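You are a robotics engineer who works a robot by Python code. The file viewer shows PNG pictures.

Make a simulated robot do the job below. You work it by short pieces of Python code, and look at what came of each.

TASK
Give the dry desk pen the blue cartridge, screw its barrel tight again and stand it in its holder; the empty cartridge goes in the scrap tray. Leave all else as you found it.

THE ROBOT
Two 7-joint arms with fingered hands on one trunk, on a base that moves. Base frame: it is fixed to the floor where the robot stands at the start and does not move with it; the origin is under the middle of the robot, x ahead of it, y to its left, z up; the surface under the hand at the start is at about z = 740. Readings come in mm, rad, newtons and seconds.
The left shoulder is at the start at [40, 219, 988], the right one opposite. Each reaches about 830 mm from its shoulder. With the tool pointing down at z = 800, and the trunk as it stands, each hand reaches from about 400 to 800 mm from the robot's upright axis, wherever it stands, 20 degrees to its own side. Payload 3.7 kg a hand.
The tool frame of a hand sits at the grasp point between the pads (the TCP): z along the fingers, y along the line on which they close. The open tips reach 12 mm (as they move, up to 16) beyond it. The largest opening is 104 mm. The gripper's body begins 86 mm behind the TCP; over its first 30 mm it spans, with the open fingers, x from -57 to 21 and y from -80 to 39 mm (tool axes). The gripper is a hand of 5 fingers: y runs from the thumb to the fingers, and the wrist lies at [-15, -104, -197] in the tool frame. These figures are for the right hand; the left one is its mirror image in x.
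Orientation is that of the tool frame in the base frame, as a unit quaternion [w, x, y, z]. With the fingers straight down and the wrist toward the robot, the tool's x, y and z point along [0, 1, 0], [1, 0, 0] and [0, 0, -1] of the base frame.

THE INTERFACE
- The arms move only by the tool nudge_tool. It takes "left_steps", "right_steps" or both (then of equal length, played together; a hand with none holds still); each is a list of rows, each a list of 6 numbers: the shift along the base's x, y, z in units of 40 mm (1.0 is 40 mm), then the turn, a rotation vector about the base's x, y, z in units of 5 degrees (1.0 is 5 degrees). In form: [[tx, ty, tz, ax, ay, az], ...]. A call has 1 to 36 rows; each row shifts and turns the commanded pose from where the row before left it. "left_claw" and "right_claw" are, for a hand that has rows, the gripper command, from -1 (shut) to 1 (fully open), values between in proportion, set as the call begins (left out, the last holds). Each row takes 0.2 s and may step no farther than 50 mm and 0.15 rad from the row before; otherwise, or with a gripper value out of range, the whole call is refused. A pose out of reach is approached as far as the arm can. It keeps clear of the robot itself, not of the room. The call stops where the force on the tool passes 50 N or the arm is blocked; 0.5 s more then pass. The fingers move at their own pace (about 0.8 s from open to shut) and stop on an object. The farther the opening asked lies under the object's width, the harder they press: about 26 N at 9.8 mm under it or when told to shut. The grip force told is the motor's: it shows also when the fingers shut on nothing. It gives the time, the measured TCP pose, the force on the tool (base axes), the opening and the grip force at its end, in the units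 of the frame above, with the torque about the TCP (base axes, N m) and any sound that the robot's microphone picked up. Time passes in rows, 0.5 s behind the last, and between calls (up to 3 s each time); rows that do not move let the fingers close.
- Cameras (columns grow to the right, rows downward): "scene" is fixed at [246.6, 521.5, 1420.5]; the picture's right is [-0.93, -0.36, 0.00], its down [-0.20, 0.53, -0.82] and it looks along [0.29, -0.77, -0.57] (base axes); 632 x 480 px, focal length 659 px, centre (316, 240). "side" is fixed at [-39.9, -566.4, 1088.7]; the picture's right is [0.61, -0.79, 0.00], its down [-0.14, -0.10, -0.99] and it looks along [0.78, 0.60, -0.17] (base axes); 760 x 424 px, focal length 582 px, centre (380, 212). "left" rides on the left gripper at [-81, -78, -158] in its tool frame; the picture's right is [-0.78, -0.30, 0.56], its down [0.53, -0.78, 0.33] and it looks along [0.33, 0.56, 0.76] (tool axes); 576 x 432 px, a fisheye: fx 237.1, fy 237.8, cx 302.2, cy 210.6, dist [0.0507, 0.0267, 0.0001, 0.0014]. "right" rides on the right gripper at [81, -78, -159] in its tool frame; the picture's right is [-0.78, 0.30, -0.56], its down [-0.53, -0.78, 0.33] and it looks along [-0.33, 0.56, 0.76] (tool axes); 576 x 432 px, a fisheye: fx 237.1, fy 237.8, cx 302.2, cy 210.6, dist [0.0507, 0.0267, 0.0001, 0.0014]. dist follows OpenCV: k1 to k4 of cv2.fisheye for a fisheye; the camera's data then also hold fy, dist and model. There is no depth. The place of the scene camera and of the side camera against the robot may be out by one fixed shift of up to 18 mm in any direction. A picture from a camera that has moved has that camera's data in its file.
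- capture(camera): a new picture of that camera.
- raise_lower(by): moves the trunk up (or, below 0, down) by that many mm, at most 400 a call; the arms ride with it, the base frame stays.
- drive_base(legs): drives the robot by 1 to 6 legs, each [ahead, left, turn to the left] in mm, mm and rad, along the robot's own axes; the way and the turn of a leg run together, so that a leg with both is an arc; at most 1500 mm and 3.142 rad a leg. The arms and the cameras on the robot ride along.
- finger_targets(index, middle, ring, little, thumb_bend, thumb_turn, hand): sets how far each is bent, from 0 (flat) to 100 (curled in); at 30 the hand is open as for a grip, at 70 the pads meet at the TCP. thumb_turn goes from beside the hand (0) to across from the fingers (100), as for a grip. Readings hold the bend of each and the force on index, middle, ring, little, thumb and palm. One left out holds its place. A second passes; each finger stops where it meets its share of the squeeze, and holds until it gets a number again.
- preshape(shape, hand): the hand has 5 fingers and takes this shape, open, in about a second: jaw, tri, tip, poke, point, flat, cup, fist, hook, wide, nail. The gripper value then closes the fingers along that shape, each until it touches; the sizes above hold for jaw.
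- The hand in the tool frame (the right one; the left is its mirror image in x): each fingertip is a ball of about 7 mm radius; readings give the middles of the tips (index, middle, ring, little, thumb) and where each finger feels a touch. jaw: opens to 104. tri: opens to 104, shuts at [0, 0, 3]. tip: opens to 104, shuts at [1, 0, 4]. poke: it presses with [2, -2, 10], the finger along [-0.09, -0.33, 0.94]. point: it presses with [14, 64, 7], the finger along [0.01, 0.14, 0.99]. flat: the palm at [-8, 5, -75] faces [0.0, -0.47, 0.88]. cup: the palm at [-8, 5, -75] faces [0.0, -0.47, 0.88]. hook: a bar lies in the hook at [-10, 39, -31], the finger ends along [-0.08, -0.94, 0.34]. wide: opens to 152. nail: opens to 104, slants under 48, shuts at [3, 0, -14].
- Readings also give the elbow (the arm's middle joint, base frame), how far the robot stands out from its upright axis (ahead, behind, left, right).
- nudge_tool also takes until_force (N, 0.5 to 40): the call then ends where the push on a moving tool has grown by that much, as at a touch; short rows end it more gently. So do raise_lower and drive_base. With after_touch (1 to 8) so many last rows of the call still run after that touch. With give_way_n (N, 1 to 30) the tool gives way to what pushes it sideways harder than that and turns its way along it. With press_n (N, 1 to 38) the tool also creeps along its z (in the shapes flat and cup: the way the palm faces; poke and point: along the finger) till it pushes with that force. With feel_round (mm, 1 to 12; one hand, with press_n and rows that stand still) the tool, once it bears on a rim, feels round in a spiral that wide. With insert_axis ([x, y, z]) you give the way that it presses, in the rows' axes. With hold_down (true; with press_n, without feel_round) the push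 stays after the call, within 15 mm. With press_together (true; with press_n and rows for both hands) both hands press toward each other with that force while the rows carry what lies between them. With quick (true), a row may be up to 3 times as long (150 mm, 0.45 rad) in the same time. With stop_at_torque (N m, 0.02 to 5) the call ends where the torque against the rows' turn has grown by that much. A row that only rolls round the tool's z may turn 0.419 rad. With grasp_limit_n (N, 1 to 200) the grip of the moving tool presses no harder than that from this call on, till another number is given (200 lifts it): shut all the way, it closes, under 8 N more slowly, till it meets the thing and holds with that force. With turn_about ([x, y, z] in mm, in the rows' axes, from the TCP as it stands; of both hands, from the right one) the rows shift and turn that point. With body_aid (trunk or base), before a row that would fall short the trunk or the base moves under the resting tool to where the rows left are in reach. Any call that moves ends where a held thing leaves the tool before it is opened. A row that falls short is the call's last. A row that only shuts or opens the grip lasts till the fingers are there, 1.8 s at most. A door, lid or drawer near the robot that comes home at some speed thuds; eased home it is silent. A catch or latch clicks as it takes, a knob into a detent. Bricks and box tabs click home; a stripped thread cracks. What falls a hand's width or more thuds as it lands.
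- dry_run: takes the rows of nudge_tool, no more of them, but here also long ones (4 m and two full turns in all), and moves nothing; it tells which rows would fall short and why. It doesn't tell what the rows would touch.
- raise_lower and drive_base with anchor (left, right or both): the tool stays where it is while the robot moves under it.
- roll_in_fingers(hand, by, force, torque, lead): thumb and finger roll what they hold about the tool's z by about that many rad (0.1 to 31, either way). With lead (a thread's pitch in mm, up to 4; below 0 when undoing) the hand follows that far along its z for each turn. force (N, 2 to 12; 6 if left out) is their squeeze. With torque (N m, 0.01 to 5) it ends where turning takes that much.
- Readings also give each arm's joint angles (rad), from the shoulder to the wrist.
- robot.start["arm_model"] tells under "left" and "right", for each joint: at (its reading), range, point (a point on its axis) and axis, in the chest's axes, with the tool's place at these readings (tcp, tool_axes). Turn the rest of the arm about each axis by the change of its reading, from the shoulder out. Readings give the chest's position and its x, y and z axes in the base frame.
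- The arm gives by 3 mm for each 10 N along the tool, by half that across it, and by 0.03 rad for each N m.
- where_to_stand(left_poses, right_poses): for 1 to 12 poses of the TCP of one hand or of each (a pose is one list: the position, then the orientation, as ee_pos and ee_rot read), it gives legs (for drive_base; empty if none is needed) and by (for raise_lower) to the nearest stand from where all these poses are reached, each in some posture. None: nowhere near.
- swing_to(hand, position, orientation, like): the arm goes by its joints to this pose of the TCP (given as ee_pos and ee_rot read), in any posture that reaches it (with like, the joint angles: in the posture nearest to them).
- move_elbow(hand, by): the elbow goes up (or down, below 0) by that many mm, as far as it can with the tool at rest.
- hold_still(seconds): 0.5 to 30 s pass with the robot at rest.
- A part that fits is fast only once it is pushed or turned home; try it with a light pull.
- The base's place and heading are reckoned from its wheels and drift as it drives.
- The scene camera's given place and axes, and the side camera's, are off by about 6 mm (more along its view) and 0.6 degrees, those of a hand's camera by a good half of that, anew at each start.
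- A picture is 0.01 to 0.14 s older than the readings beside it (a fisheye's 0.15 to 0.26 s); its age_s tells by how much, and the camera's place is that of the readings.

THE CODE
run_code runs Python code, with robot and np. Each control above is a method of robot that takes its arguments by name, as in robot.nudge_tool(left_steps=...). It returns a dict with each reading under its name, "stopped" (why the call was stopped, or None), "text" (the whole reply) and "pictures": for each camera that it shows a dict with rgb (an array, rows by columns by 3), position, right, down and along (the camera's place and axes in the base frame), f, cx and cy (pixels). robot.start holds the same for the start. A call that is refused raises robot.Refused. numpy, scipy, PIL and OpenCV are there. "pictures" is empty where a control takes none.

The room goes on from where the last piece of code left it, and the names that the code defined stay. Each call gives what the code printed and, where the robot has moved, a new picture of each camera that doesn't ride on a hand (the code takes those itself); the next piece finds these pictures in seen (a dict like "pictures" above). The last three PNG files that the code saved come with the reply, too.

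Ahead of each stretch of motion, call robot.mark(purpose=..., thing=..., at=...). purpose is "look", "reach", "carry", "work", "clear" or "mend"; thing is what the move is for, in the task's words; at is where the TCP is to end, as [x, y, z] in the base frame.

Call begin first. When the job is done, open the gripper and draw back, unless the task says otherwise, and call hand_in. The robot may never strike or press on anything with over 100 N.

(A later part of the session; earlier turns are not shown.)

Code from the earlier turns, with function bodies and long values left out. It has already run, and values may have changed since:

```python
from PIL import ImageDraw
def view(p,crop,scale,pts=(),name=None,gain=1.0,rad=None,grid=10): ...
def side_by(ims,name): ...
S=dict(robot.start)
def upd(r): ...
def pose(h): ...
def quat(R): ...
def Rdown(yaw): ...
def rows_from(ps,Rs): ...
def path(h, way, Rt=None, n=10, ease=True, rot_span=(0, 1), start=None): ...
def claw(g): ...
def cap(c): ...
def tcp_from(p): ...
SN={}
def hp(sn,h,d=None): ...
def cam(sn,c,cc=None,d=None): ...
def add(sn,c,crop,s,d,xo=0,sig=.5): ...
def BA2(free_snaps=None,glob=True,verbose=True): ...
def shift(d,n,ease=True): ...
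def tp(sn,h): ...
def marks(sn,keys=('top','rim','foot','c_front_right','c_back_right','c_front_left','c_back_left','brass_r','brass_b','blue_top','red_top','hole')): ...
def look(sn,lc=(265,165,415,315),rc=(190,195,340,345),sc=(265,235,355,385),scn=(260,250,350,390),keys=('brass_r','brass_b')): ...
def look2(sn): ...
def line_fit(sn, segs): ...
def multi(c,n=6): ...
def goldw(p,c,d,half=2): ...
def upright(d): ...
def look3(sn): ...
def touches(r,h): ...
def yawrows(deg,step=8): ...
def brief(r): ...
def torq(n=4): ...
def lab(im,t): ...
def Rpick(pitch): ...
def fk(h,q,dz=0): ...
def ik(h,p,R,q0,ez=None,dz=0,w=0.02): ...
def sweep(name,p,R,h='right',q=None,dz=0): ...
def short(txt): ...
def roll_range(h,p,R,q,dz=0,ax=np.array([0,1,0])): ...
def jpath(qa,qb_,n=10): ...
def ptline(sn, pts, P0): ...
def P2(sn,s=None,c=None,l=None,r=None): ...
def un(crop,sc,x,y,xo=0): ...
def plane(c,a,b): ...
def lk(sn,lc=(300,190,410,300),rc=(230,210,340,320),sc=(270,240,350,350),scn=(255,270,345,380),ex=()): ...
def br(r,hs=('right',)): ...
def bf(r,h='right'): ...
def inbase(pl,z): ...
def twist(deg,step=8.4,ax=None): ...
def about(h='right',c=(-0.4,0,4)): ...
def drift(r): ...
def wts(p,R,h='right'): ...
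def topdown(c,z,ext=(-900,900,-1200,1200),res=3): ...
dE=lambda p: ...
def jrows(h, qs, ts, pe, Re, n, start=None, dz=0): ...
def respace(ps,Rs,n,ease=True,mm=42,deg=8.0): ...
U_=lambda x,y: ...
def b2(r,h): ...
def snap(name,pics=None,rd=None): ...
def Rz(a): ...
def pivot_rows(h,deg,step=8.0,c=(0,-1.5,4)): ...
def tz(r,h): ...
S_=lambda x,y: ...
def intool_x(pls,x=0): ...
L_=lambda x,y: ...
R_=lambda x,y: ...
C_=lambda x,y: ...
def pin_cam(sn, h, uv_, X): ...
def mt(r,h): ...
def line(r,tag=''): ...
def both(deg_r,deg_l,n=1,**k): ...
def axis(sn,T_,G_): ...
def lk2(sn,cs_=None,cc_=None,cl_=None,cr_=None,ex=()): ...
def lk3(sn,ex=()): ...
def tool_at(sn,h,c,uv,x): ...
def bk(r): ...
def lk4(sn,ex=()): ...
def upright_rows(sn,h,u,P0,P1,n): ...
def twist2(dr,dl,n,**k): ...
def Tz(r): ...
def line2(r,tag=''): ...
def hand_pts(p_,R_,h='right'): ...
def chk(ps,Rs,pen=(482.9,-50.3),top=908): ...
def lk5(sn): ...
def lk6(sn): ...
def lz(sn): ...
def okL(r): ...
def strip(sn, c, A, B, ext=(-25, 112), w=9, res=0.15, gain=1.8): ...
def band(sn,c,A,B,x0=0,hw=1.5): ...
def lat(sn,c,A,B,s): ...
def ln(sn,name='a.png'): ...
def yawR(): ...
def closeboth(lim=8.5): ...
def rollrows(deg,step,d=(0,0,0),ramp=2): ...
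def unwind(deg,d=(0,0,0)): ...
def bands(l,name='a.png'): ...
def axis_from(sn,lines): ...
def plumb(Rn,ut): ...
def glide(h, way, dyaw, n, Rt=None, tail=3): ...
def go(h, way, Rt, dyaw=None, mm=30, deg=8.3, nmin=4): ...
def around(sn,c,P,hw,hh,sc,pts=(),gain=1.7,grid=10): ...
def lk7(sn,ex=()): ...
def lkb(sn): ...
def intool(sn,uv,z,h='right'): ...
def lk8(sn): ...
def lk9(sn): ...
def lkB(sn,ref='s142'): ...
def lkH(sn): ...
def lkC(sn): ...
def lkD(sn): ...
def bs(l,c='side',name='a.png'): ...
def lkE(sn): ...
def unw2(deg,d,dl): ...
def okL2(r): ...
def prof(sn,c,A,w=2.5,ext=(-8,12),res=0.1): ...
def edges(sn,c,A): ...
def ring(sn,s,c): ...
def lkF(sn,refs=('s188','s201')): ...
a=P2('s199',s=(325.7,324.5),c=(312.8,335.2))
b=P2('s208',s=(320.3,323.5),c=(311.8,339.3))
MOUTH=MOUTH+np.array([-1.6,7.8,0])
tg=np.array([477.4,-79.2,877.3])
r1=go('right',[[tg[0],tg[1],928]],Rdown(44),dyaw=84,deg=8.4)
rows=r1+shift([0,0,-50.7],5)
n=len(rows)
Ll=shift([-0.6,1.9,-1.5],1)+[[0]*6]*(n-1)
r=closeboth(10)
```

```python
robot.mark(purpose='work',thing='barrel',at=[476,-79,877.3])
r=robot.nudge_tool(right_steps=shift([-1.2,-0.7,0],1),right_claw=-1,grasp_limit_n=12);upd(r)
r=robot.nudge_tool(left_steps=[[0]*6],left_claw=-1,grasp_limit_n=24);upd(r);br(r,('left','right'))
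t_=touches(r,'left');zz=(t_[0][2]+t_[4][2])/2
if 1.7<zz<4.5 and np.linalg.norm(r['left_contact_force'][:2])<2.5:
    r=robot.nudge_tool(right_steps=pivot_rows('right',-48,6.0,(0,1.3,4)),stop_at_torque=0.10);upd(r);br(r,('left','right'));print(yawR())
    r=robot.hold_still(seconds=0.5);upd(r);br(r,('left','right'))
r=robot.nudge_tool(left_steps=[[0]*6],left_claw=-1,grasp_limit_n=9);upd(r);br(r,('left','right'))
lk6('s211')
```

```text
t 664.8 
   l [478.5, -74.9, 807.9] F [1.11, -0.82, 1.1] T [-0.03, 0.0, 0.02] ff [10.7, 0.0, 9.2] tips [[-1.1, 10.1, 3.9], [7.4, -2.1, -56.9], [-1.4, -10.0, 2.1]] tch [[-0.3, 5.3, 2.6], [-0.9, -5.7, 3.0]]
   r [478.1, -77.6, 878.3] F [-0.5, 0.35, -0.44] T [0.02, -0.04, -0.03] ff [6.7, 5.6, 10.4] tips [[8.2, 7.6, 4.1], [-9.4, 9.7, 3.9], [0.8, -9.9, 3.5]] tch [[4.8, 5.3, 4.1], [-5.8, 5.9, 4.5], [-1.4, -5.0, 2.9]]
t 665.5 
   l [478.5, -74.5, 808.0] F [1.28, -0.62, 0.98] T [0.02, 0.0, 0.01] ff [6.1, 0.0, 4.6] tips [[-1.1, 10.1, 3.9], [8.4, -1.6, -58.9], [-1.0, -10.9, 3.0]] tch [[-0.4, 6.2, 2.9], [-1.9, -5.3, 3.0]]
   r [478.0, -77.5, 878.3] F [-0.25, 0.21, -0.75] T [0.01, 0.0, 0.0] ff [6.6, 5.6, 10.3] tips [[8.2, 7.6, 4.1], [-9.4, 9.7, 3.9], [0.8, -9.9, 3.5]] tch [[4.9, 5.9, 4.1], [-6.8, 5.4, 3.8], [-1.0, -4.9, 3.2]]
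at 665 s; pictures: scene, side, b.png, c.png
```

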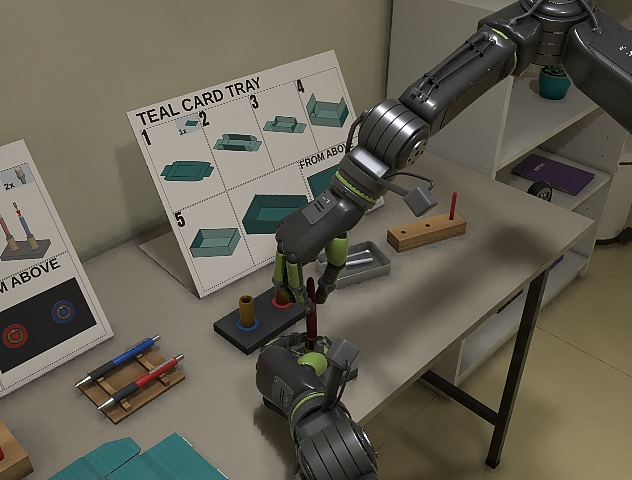

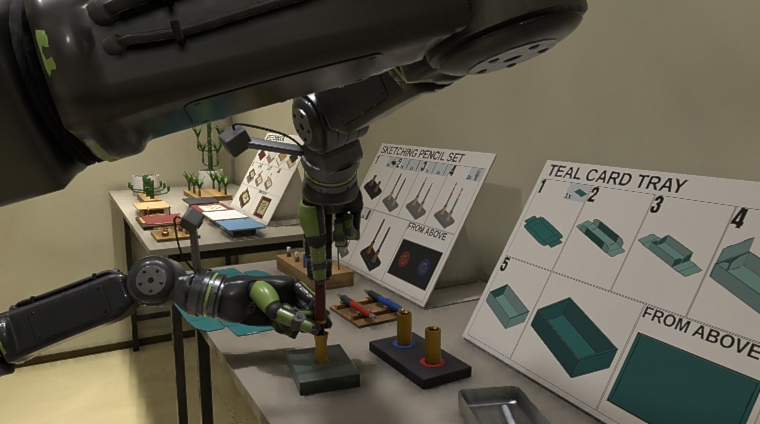

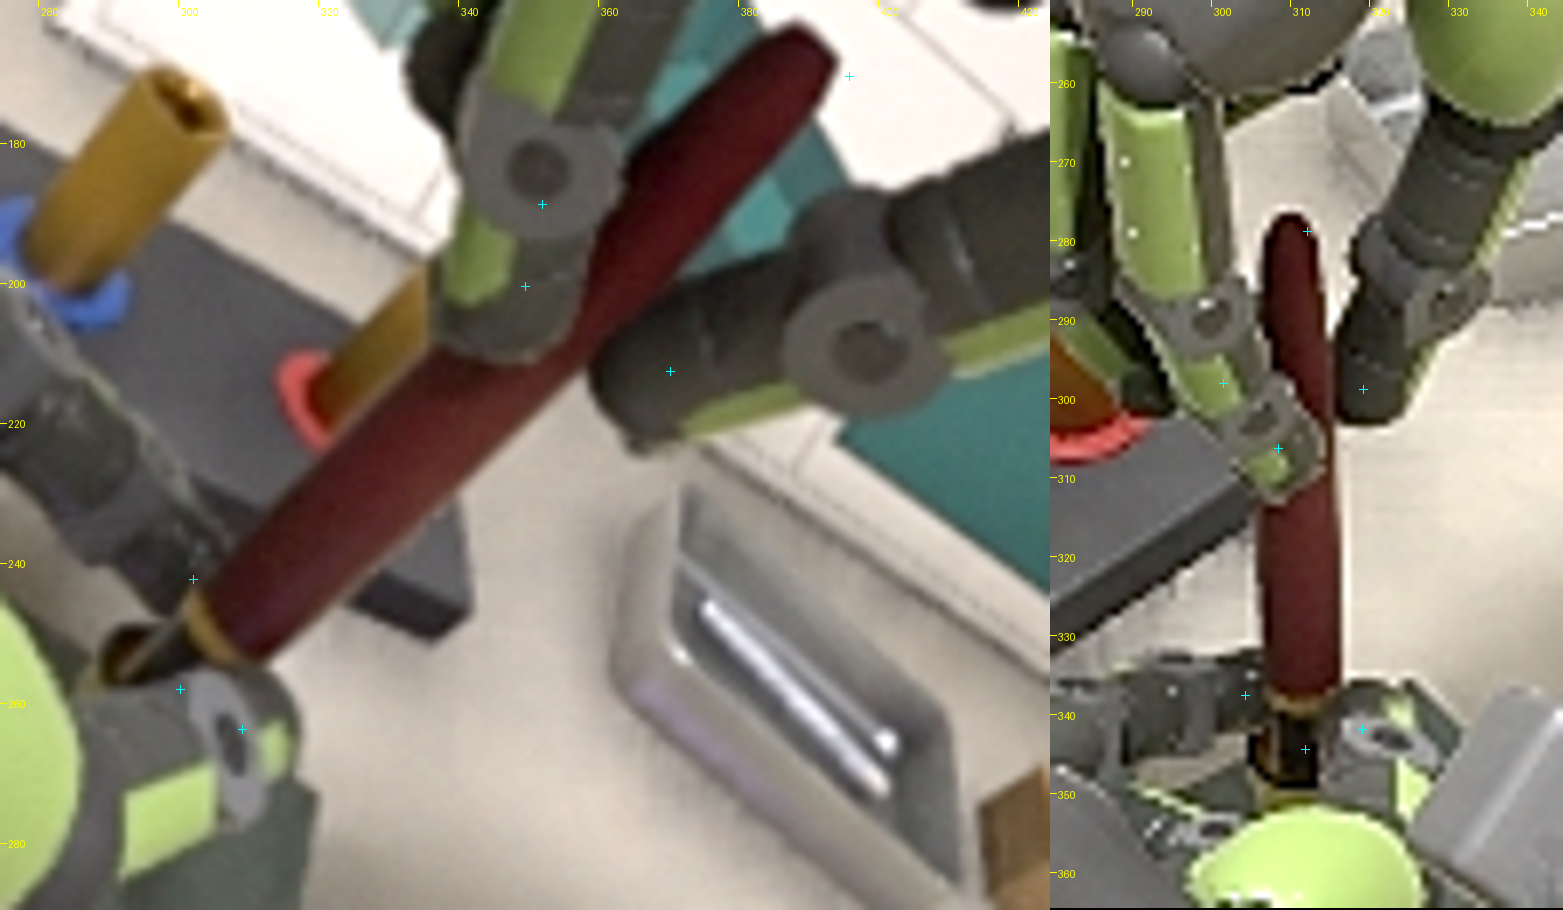

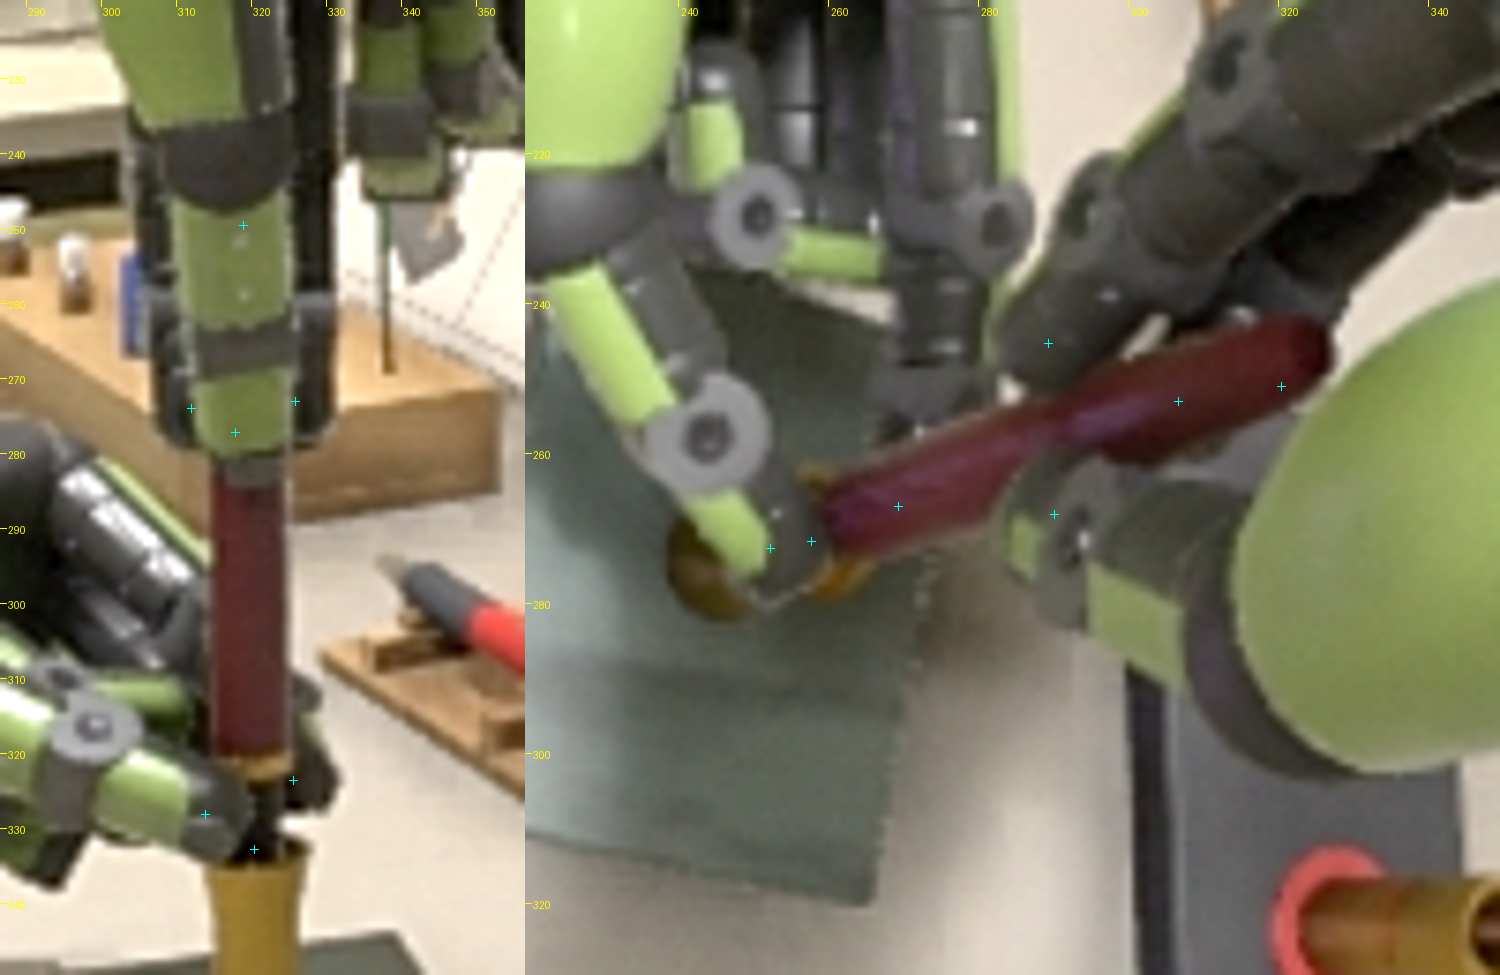

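```python
snap('s212'); lk6('s212')
```

```text
at 665 s; pictures: b.png, c.png
```

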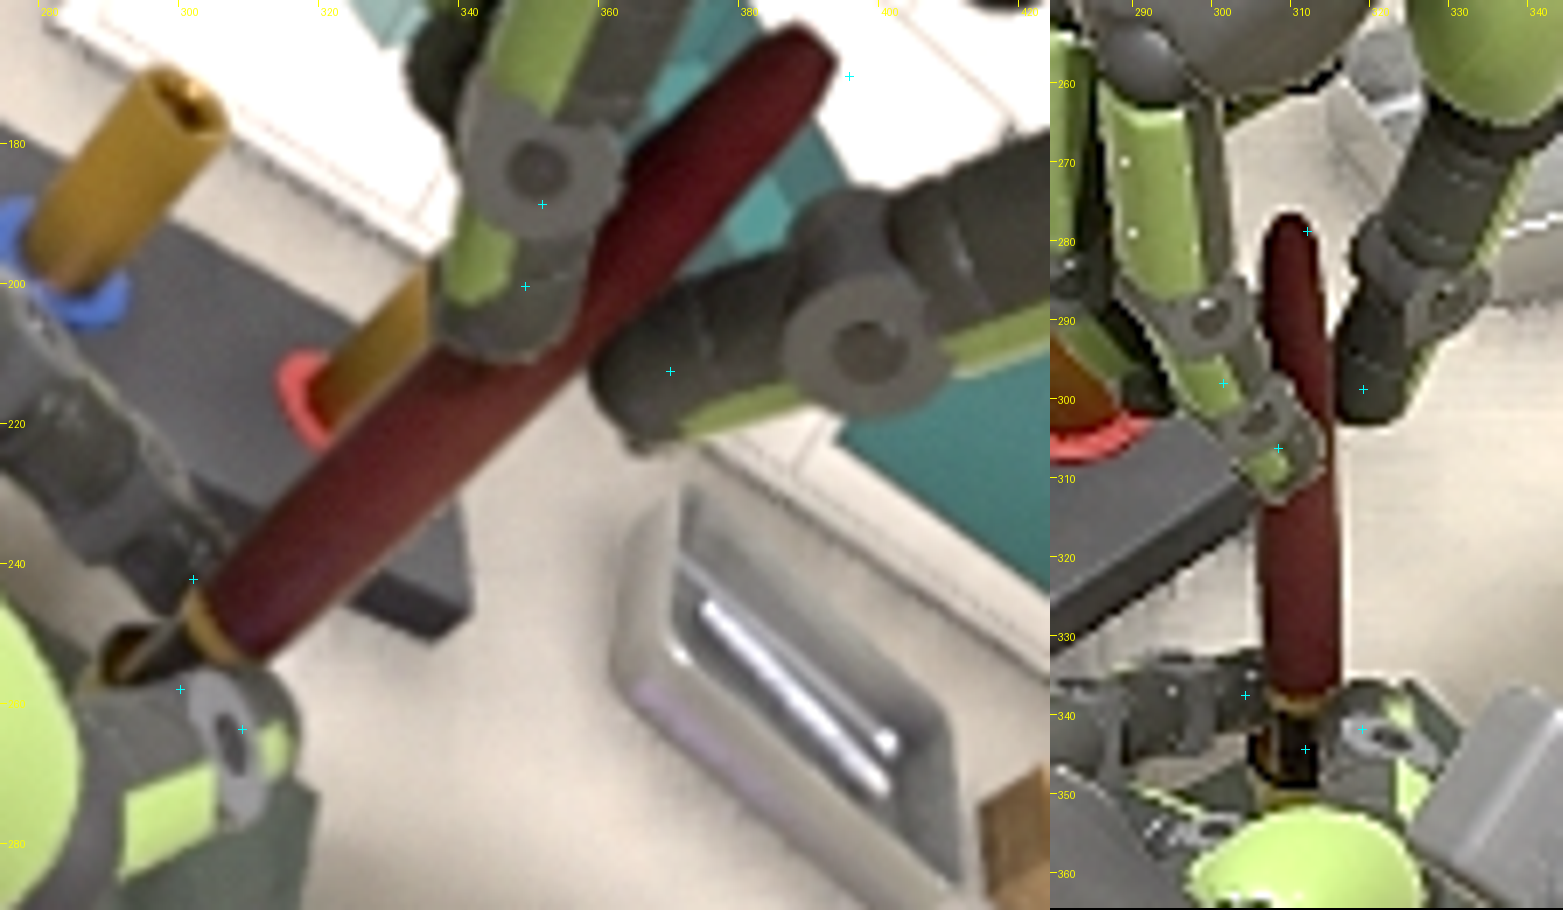

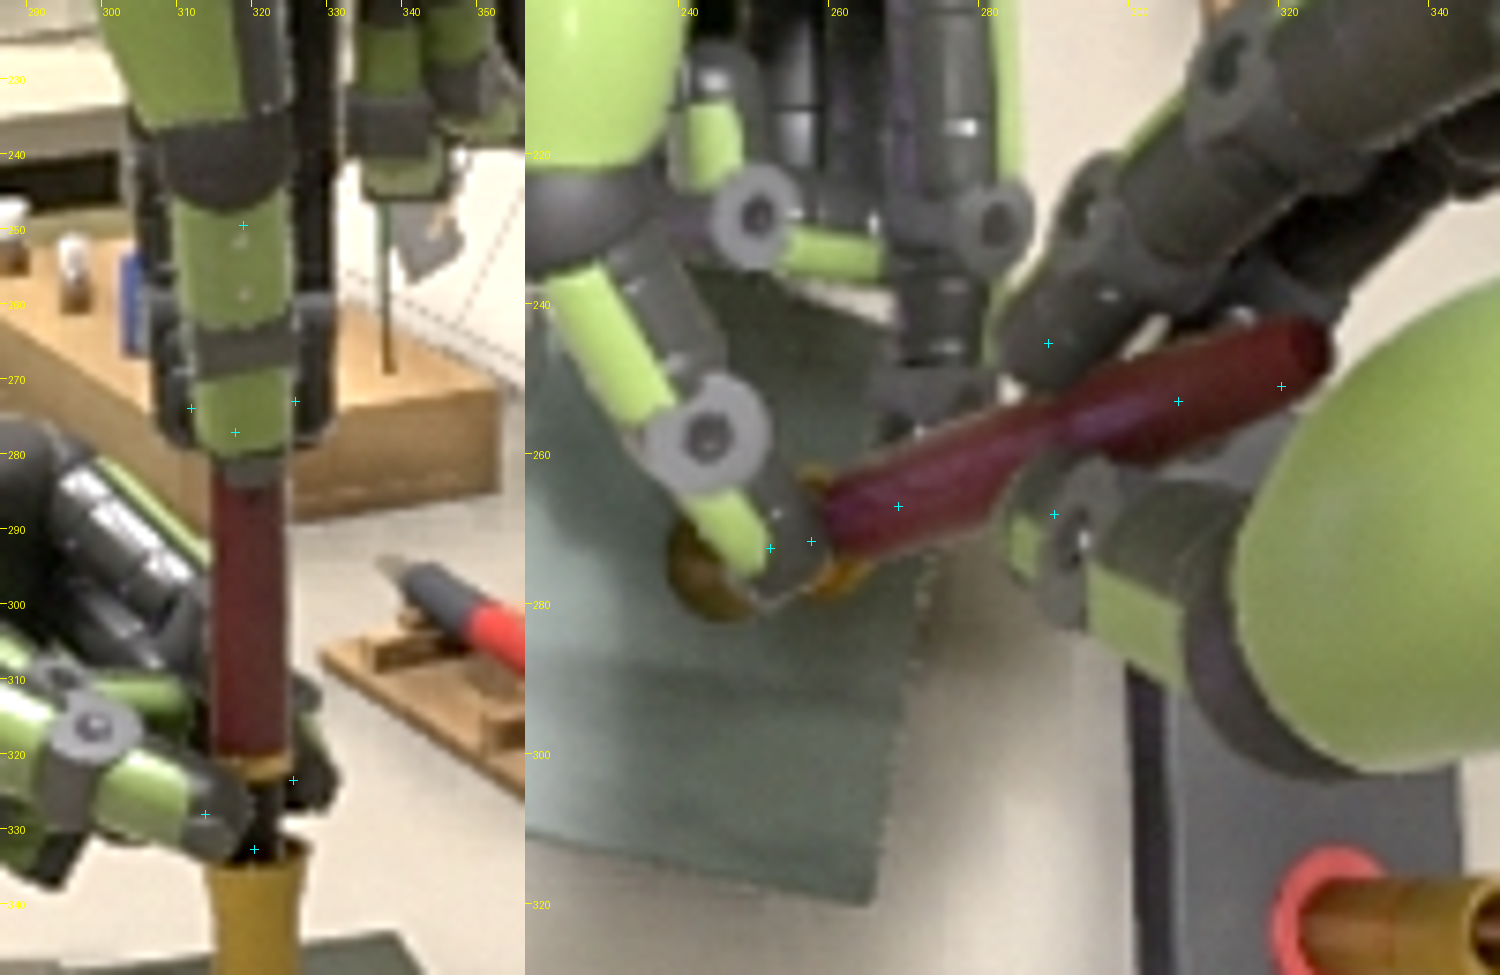

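```python
Z=[[0]*6]
robot.mark(purpose='work',thing='barrel of the desk pen (screw tight)',at=[478,-77.5,878])
r=upd(robot.nudge_tool(left_steps=Z,left_claw=-1,grasp_limit_n=24)); br(r,('left','right'))
t=touches(r,'left')
ok=bool(t and t[0] and t[4] and 0.8<(t[0][2]+t[4][2])/2<5.2)
print('ok',ok)
if ok:
    r=upd(robot.nudge_tool(right_steps=pivot_rows('right',-48,6.0,(0,1.3,4)),stop_at_torque=0.10)); br(r,('left','right')); print('yaw',yawR())
    snap('s213')
    r=upd(robot.nudge_tool(left_steps=Z,left_claw=claw(18))); br(r,('left','right'))
    r=upd(robot.nudge_tool(right_steps=Z,right_claw=claw(26))); br(r,('left','right'))
lk6('s214')
```

```text
t 666.2 
   l [478.3, -74.7, 807.7] F [1.23, -0.64, 1.12] T [-0.01, 0.04, 0.04] ff [10.5, 0.1, 9.2] tips [[-1.8, 9.6, 3.9], [7.7, -2.7, -57.7], [-1.3, -9.7, 1.6]] tch [[-2.2, 5.7, 2.8], [-1.6, -4.7, 2.8]]
   r [478.0, -77.5, 878.4] F [-0.43, -0.04, -0.33] T [-0.01, 0.0, 0.04] ff [6.4, 5.9, 10.7] tips [[8.2, 7.6, 4.1], [-8.9, 9.5, 3.5], [-1.1, -11.0, 2.7]] tch [[5.5, 6.2, 4.3], [-6.1, 6.1, 4.2], [-1.0, -4.6, 2.8]]
ok True
t 669.0 
   l [478.3, -74.6, 807.8] F [0.1, -0.7, 0.7] T [0.01, -0.01, -0.04] ff [10.0, 0.0, 9.5] tips [[-0.8, 9.8, 5.0], [7.8, -2.6, -59.2], [0.3, -10.1, 2.8]] tch [[-0.6, 6.4, 3.3], [-0.6, -5.3, 2.7]]
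   r [476.9, -77.7, 878.2] F [0.0, -0.7, -0.7] T [-0.04, -0.04, 0.06] ff [7.6, 6.3, 9.6] tips [[8.8, 6.4, 2.5], [-9.0, 9.3, 4.5], [-1.5, -9.5, 2.7]] tch [[4.7, 4.1, 2.9], [-4.4, 7.3, 3.8], [-1.5, -4.6, 3.0]]
yaw -4.296666142507929
t 670.3 
   l [478.3, -74.3, 807.8] F [0.06, -0.4, 0.19] T [0.0, 0.02, -0.04] ff [0.0, 0.0, 0.0] tips [[-0.4, 16.3, 4.6], [8.7, -4.0, -50.2], [-0.2, -17.3, 3.6]] tch []
   r [476.9, -77.8, 878.4] F [0.05, 0.1, -0.64] T [0.0, -0.03, -0.01] ff [11.7, 10.9, 11.5] tips [[8.1, 8.8, 5.0], [-8.6, 8.0, 3.3], [3.3, -9.3, 3.2]] tch [[6.2, 5.5, 4.9], [-4.5, 5.2, 7.3], [1.8, -5.3, 2.9]]
t 671.7 
   l [478.3, -74.3, 807.8] F [0.0, 0.01, 0.37] T [-0.03, 0.01, 0.01] ff [0.0, 0.1, 0.0] tips [[-0.4, 16.3, 4.6], [9.6, -4.9, -47.2], [-0.2, -17.3, 3.6]] tch []
   r [476.7, -77.5, 878.3] F [-0.08, -0.17, -0.01] T [0.02, -0.03, 0.01] ff [0.0, 0.0, 0.0] tips [[9.4, 20.1, 4.1], [-9.3, 19.8, 3.9], [1.0, -20.4, 3.4]] tch []
at 672 s; pictures: scene, side, b.png, c.png
```

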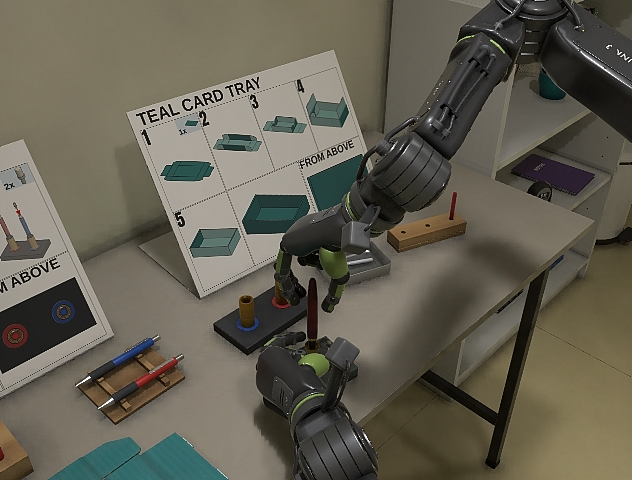

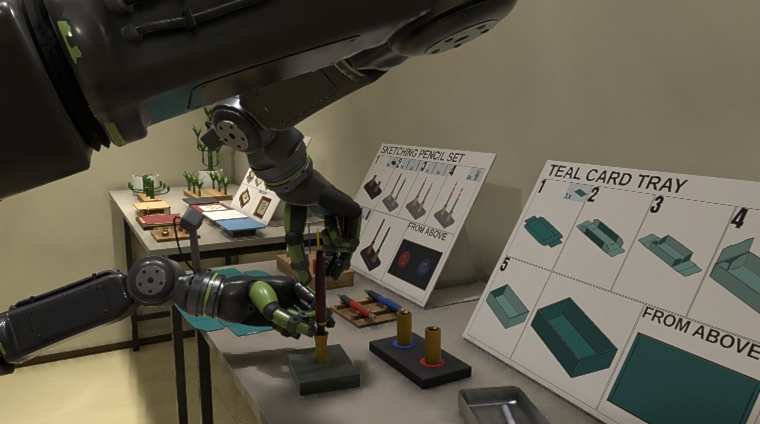

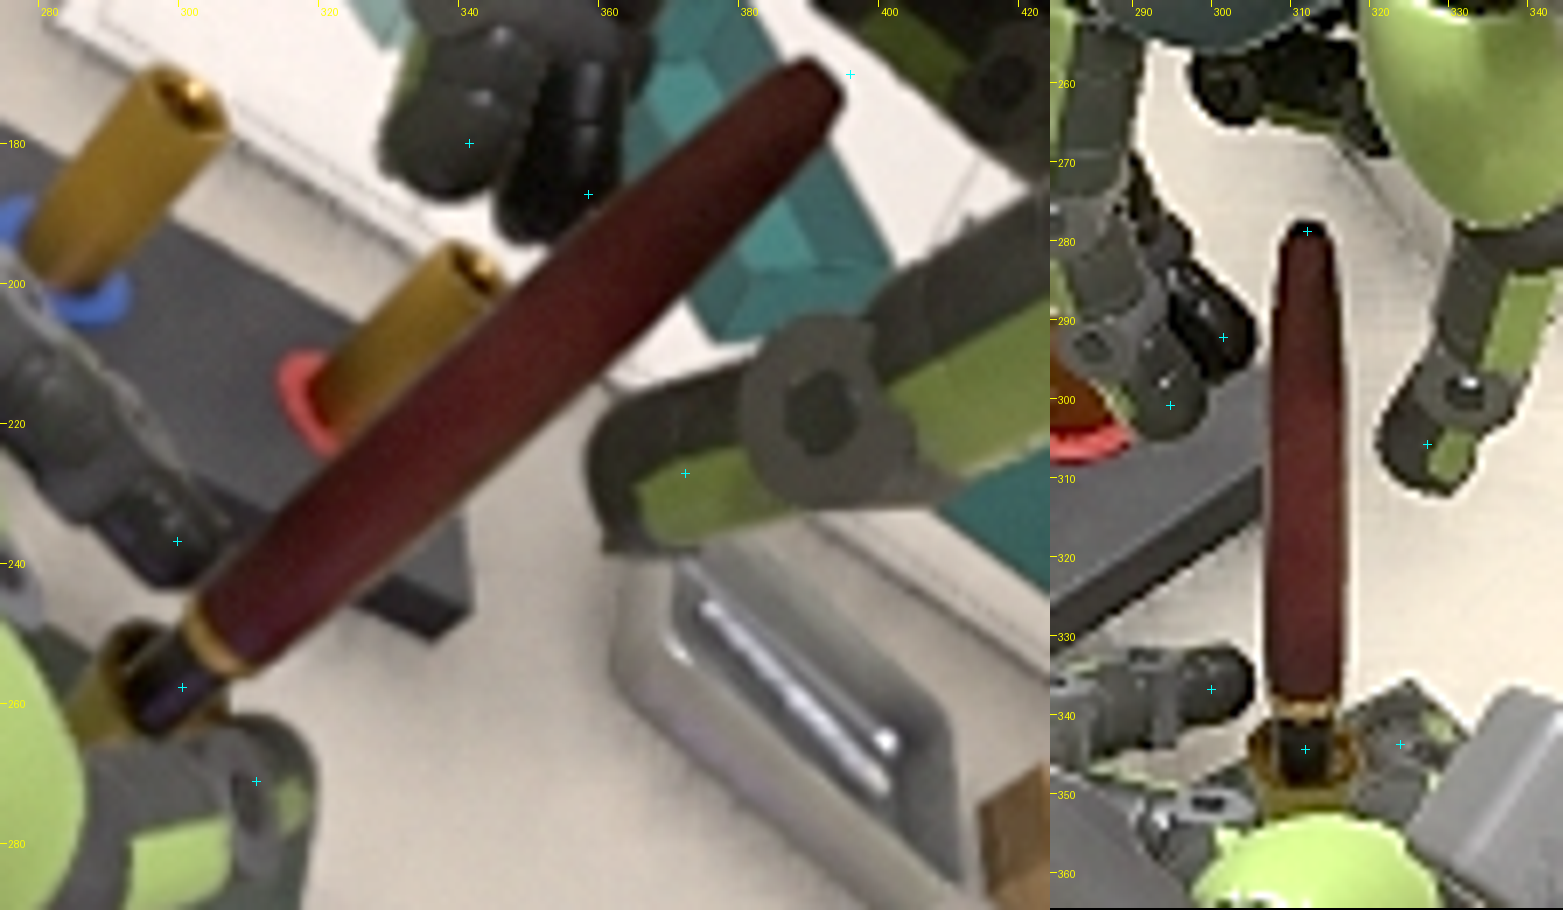

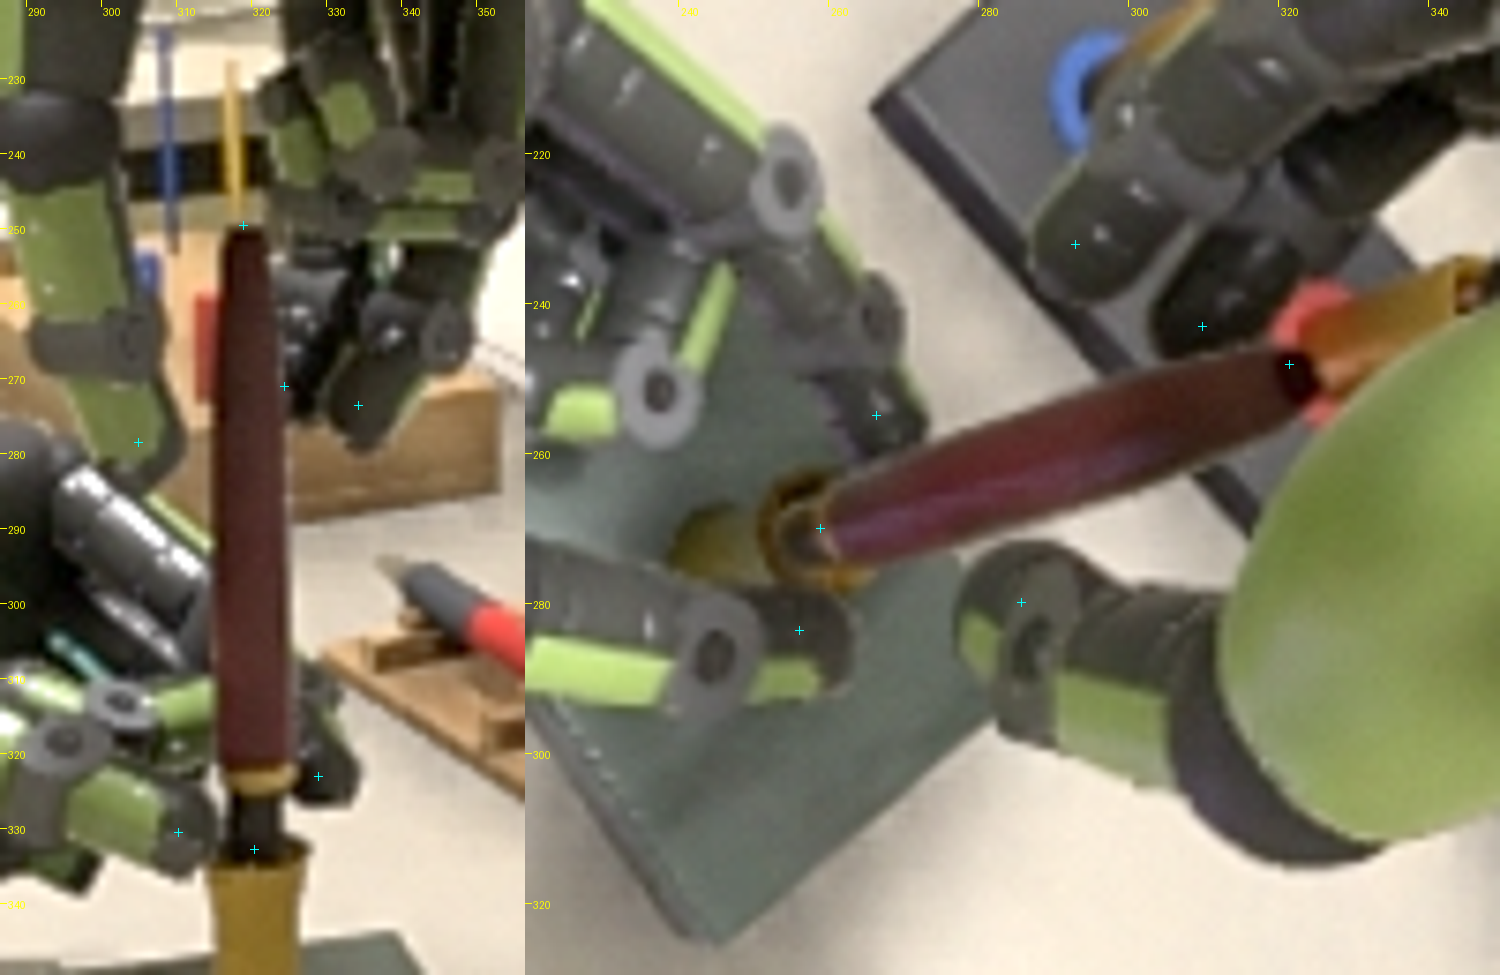

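```python
ks=list(SN.keys());print(ks[:12],ks[-8:])
p0=robot.start['pictures']['side']
ims=[]
for nm,p in(('start',p0),('now',SN['s214']['pics']['side'])):
    im=view(p,(300,240,345,350),9,gain=2.0,grid=10);ImageDraw.Draw(im).text((150,25),nm,fill='yellow');ims.append(im)
p0=robot.start['pictures']['scene']
for nm,p in(('start',p0),('now',SN['s214']['pics']['scene'])):
    im=view(p,(288,265,333,375),9,gain=2.0,grid=10);ImageDraw.Draw(im).text((150,25),nm,fill='yellow');ims.append(im)
side_by(ims,'a.png')
```

```text
['s0', 's1', 's2', 's3', 's4', 's5', 's6', 's7', 's8', 's9', 's10', 's11'] ['s207', 's208', 's209', 's210', 's211', 's212', 's213', 's214']
at 672 s; pictures: a.png
```

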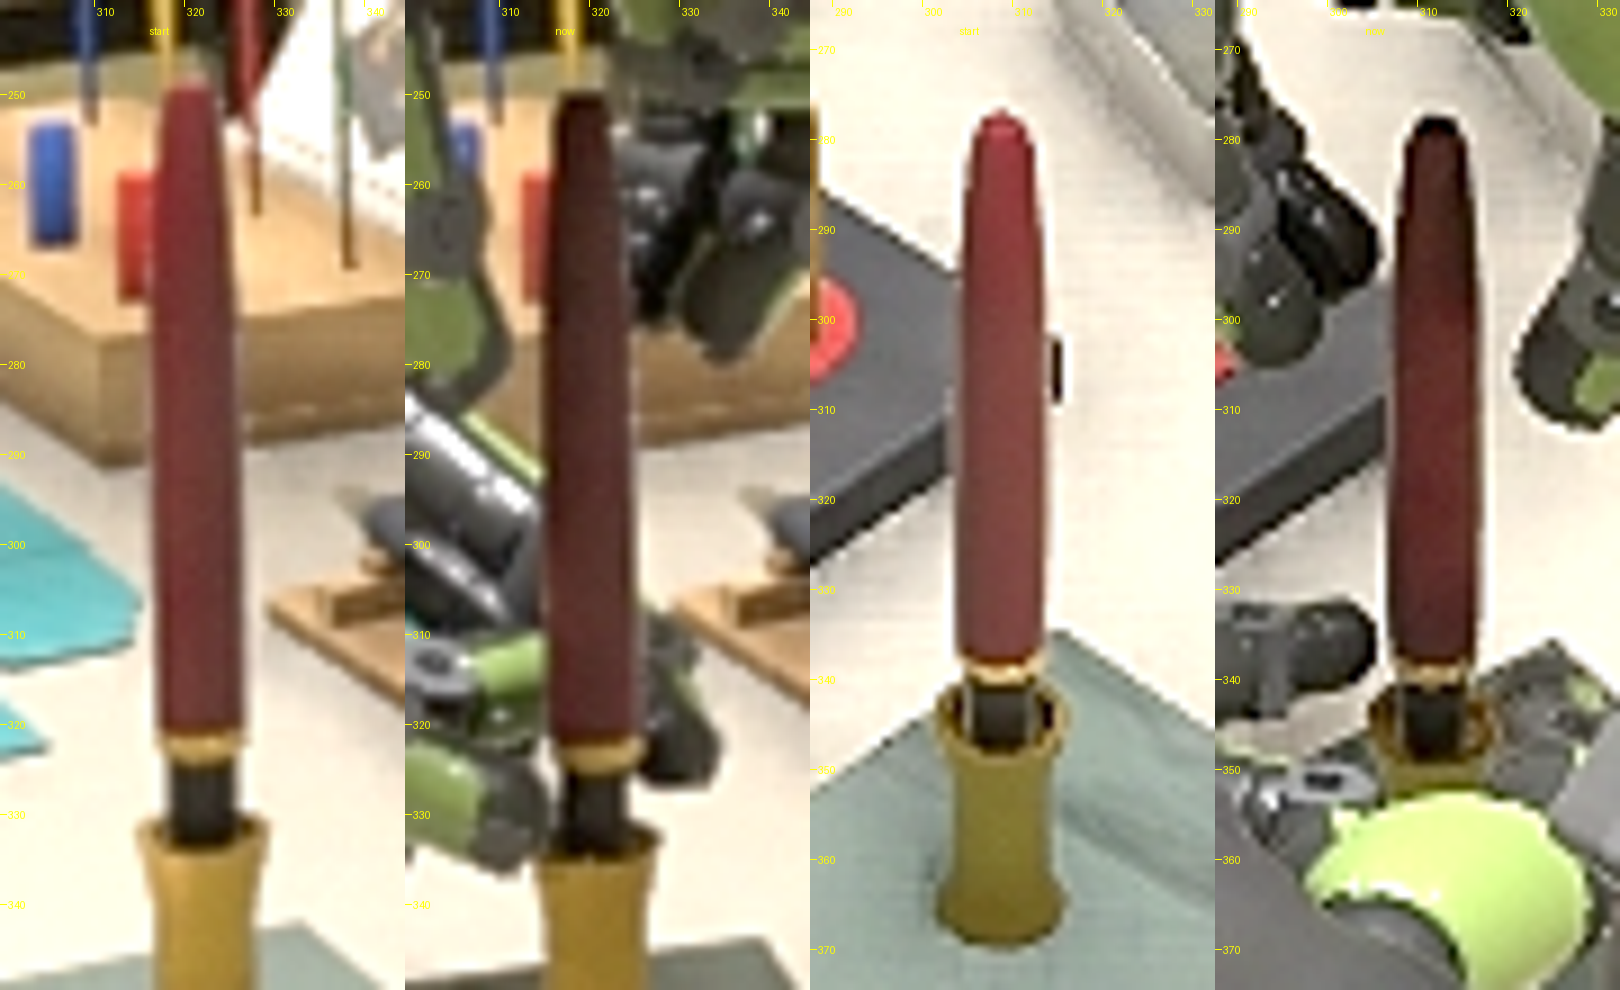

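```python
for h in('left','right'):
    p,R=pose(h);print(h,p,np.round(R.as_matrix().T,3).tolist(),S[h+'_elbow'] if h+'_elbow' in S else '')
    print('  start',robot.start[h+'_ee_pos'],robot.start[h+'_ee_rot'])
    print('  tips',np.round(p+R.apply(np.array(S[h+'_fingertips'])),1).tolist())
pl,Rl=pose('left');pr,Rr=pose('right')
zl=Rl.apply([0,0,1])
L1=shift(-zl*60+np.array([0,0,6]),5);R1=shift([0,0,70],5)
print(robot.dry_run(left_steps=L1+shift([-20,70,70],5),right_steps=R1+shift([-30,-110,15],5))['text'])
```

```text
left [478.3 -74.3 807.8] [[0.004, 0.316, -0.949], [1.0, 0.001, 0.004], [0.003, -0.949, -0.316]] [147.1, 289.6, 779.1]
  start [584.7, 185.8, 971.4] [0.0, 0.707, 0.707, 0.0]
  tips [[494.6, -78.8, 806.8], [473.3, -26.5, 813.6], [470.7, -14.7, 801.3], [470.6, -3.8, 793.5], [461.0, -77.8, 806.8]]
right [476.7 -77.5 878.3] [[0.075, 0.997, 0.003], [0.997, -0.075, 0.006], [0.006, 0.003, -1.0]] [302.6, -355.1, 1169.5]
  start [502.6, -319.7, 997.4] [-0.001, 0.707, 0.707, 0.0]
  tips [[497.5, -69.6, 874.3], [495.8, -88.2, 874.5], [467.8, -102.1, 933.7], [465.2, -114.0, 941.5], [456.5, -75.0, 874.8]]
every row is in reach
left fingertips at the last pose, as now bent (base frame): [[474.0, 48.0, 902.0], [454.0, 100.0, 909.0], [451.0, 112.0, 897.0], [450.0, 122.0, 888.0], [441.0, 49.0, 902.0]]
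right fingertips at the last pose, as now bent (base frame): [[469.0, -181.0, 959.0], [468.0, -198.0, 959.0], [440.0, -212.0, 1019.0], [438.0, -224.0, 1026.0], [428.0, -186.0, 960.0]]
at 672 s; pictures: scene, side
```

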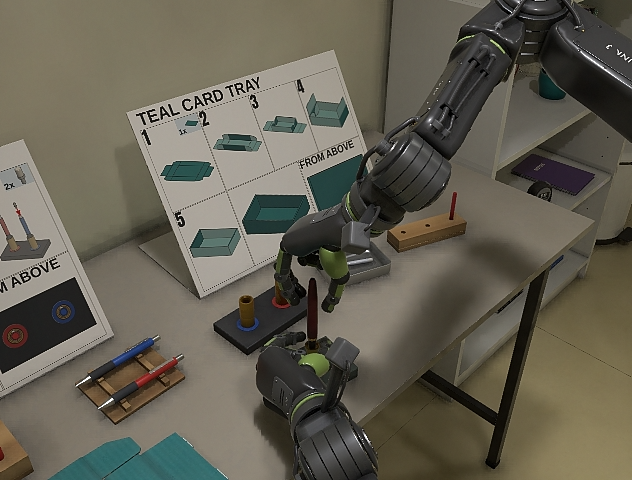

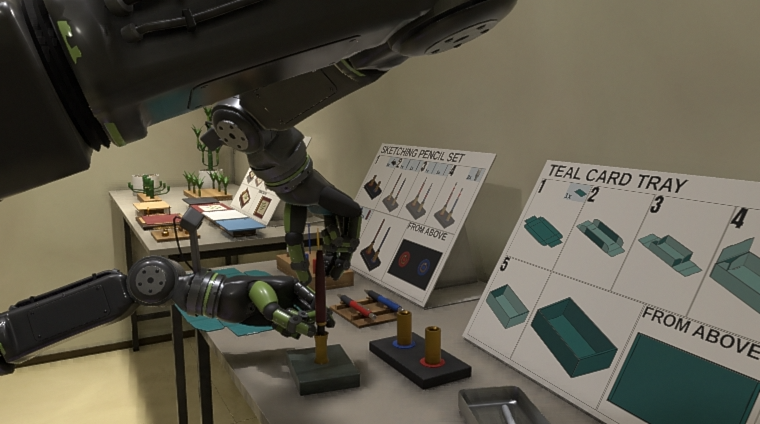

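```python
gl=pl-zl*60+np.array([-20,70,80]);gr=pr+np.array([-25,-130,95])
L=path('left',[pl-zl*60+np.array([0,0,6]),gl],None,11);Rw=path('right',[pr+np.array([0,0,80]),gr],None,11)
robot.mark(purpose='clear',thing='desk pen in its holder',at=[float(x) for x in gr])
r=upd(robot.nudge_tool(left_steps=L,right_steps=Rw,left_claw=1,right_claw=1));br(r,('left','right'))
snap('s215')
ims=[]
for c,crop in(('side',(270,235,380,405)),('scene',(255,265,365,435))):
    for nm,p in(('start',robot.start['pictures'][c]),('now',SN['s215']['pics'][c])):
        im=view(p,crop,4,gain=1.8,grid=20);ImageDraw.Draw(im).text((150,25),nm,fill='yellow');ims.append(im)
side_by(ims,'a.png')
side_by([view(SN['s215']['pics']['right'],(0,0,576,432),1.6,gain=1.4,grid=0),view(SN['s215']['pics']['left'],(0,0,576,432),1.6,gain=1.4,grid=0)],'b.png')
```

```text
t 674.5 
   l [460.2, 51.3, 907.2] F [-0.5, 0.4, 0.4] T [0.01, 0.0, 0.01] ff [0.0, 0.0, 0.0] tips [[-1.0, 56.6, 3.4], [9.6, -4.9, -47.2], [-0.3, -59.1, 2.1]] tch []
   r [452.7, -209.4, 973.2] F [0.1, 0.3, 0.2] T [-0.02, 0.03, -0.02] ff [0.1, 0.1, 0.1] tips [[9.0, 58.4, 3.6], [-9.3, 59.0, 4.1], [-0.7, -60.2, 1.7]] tch []
at 675 s; pictures: scene, side, a.png, b.png
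```

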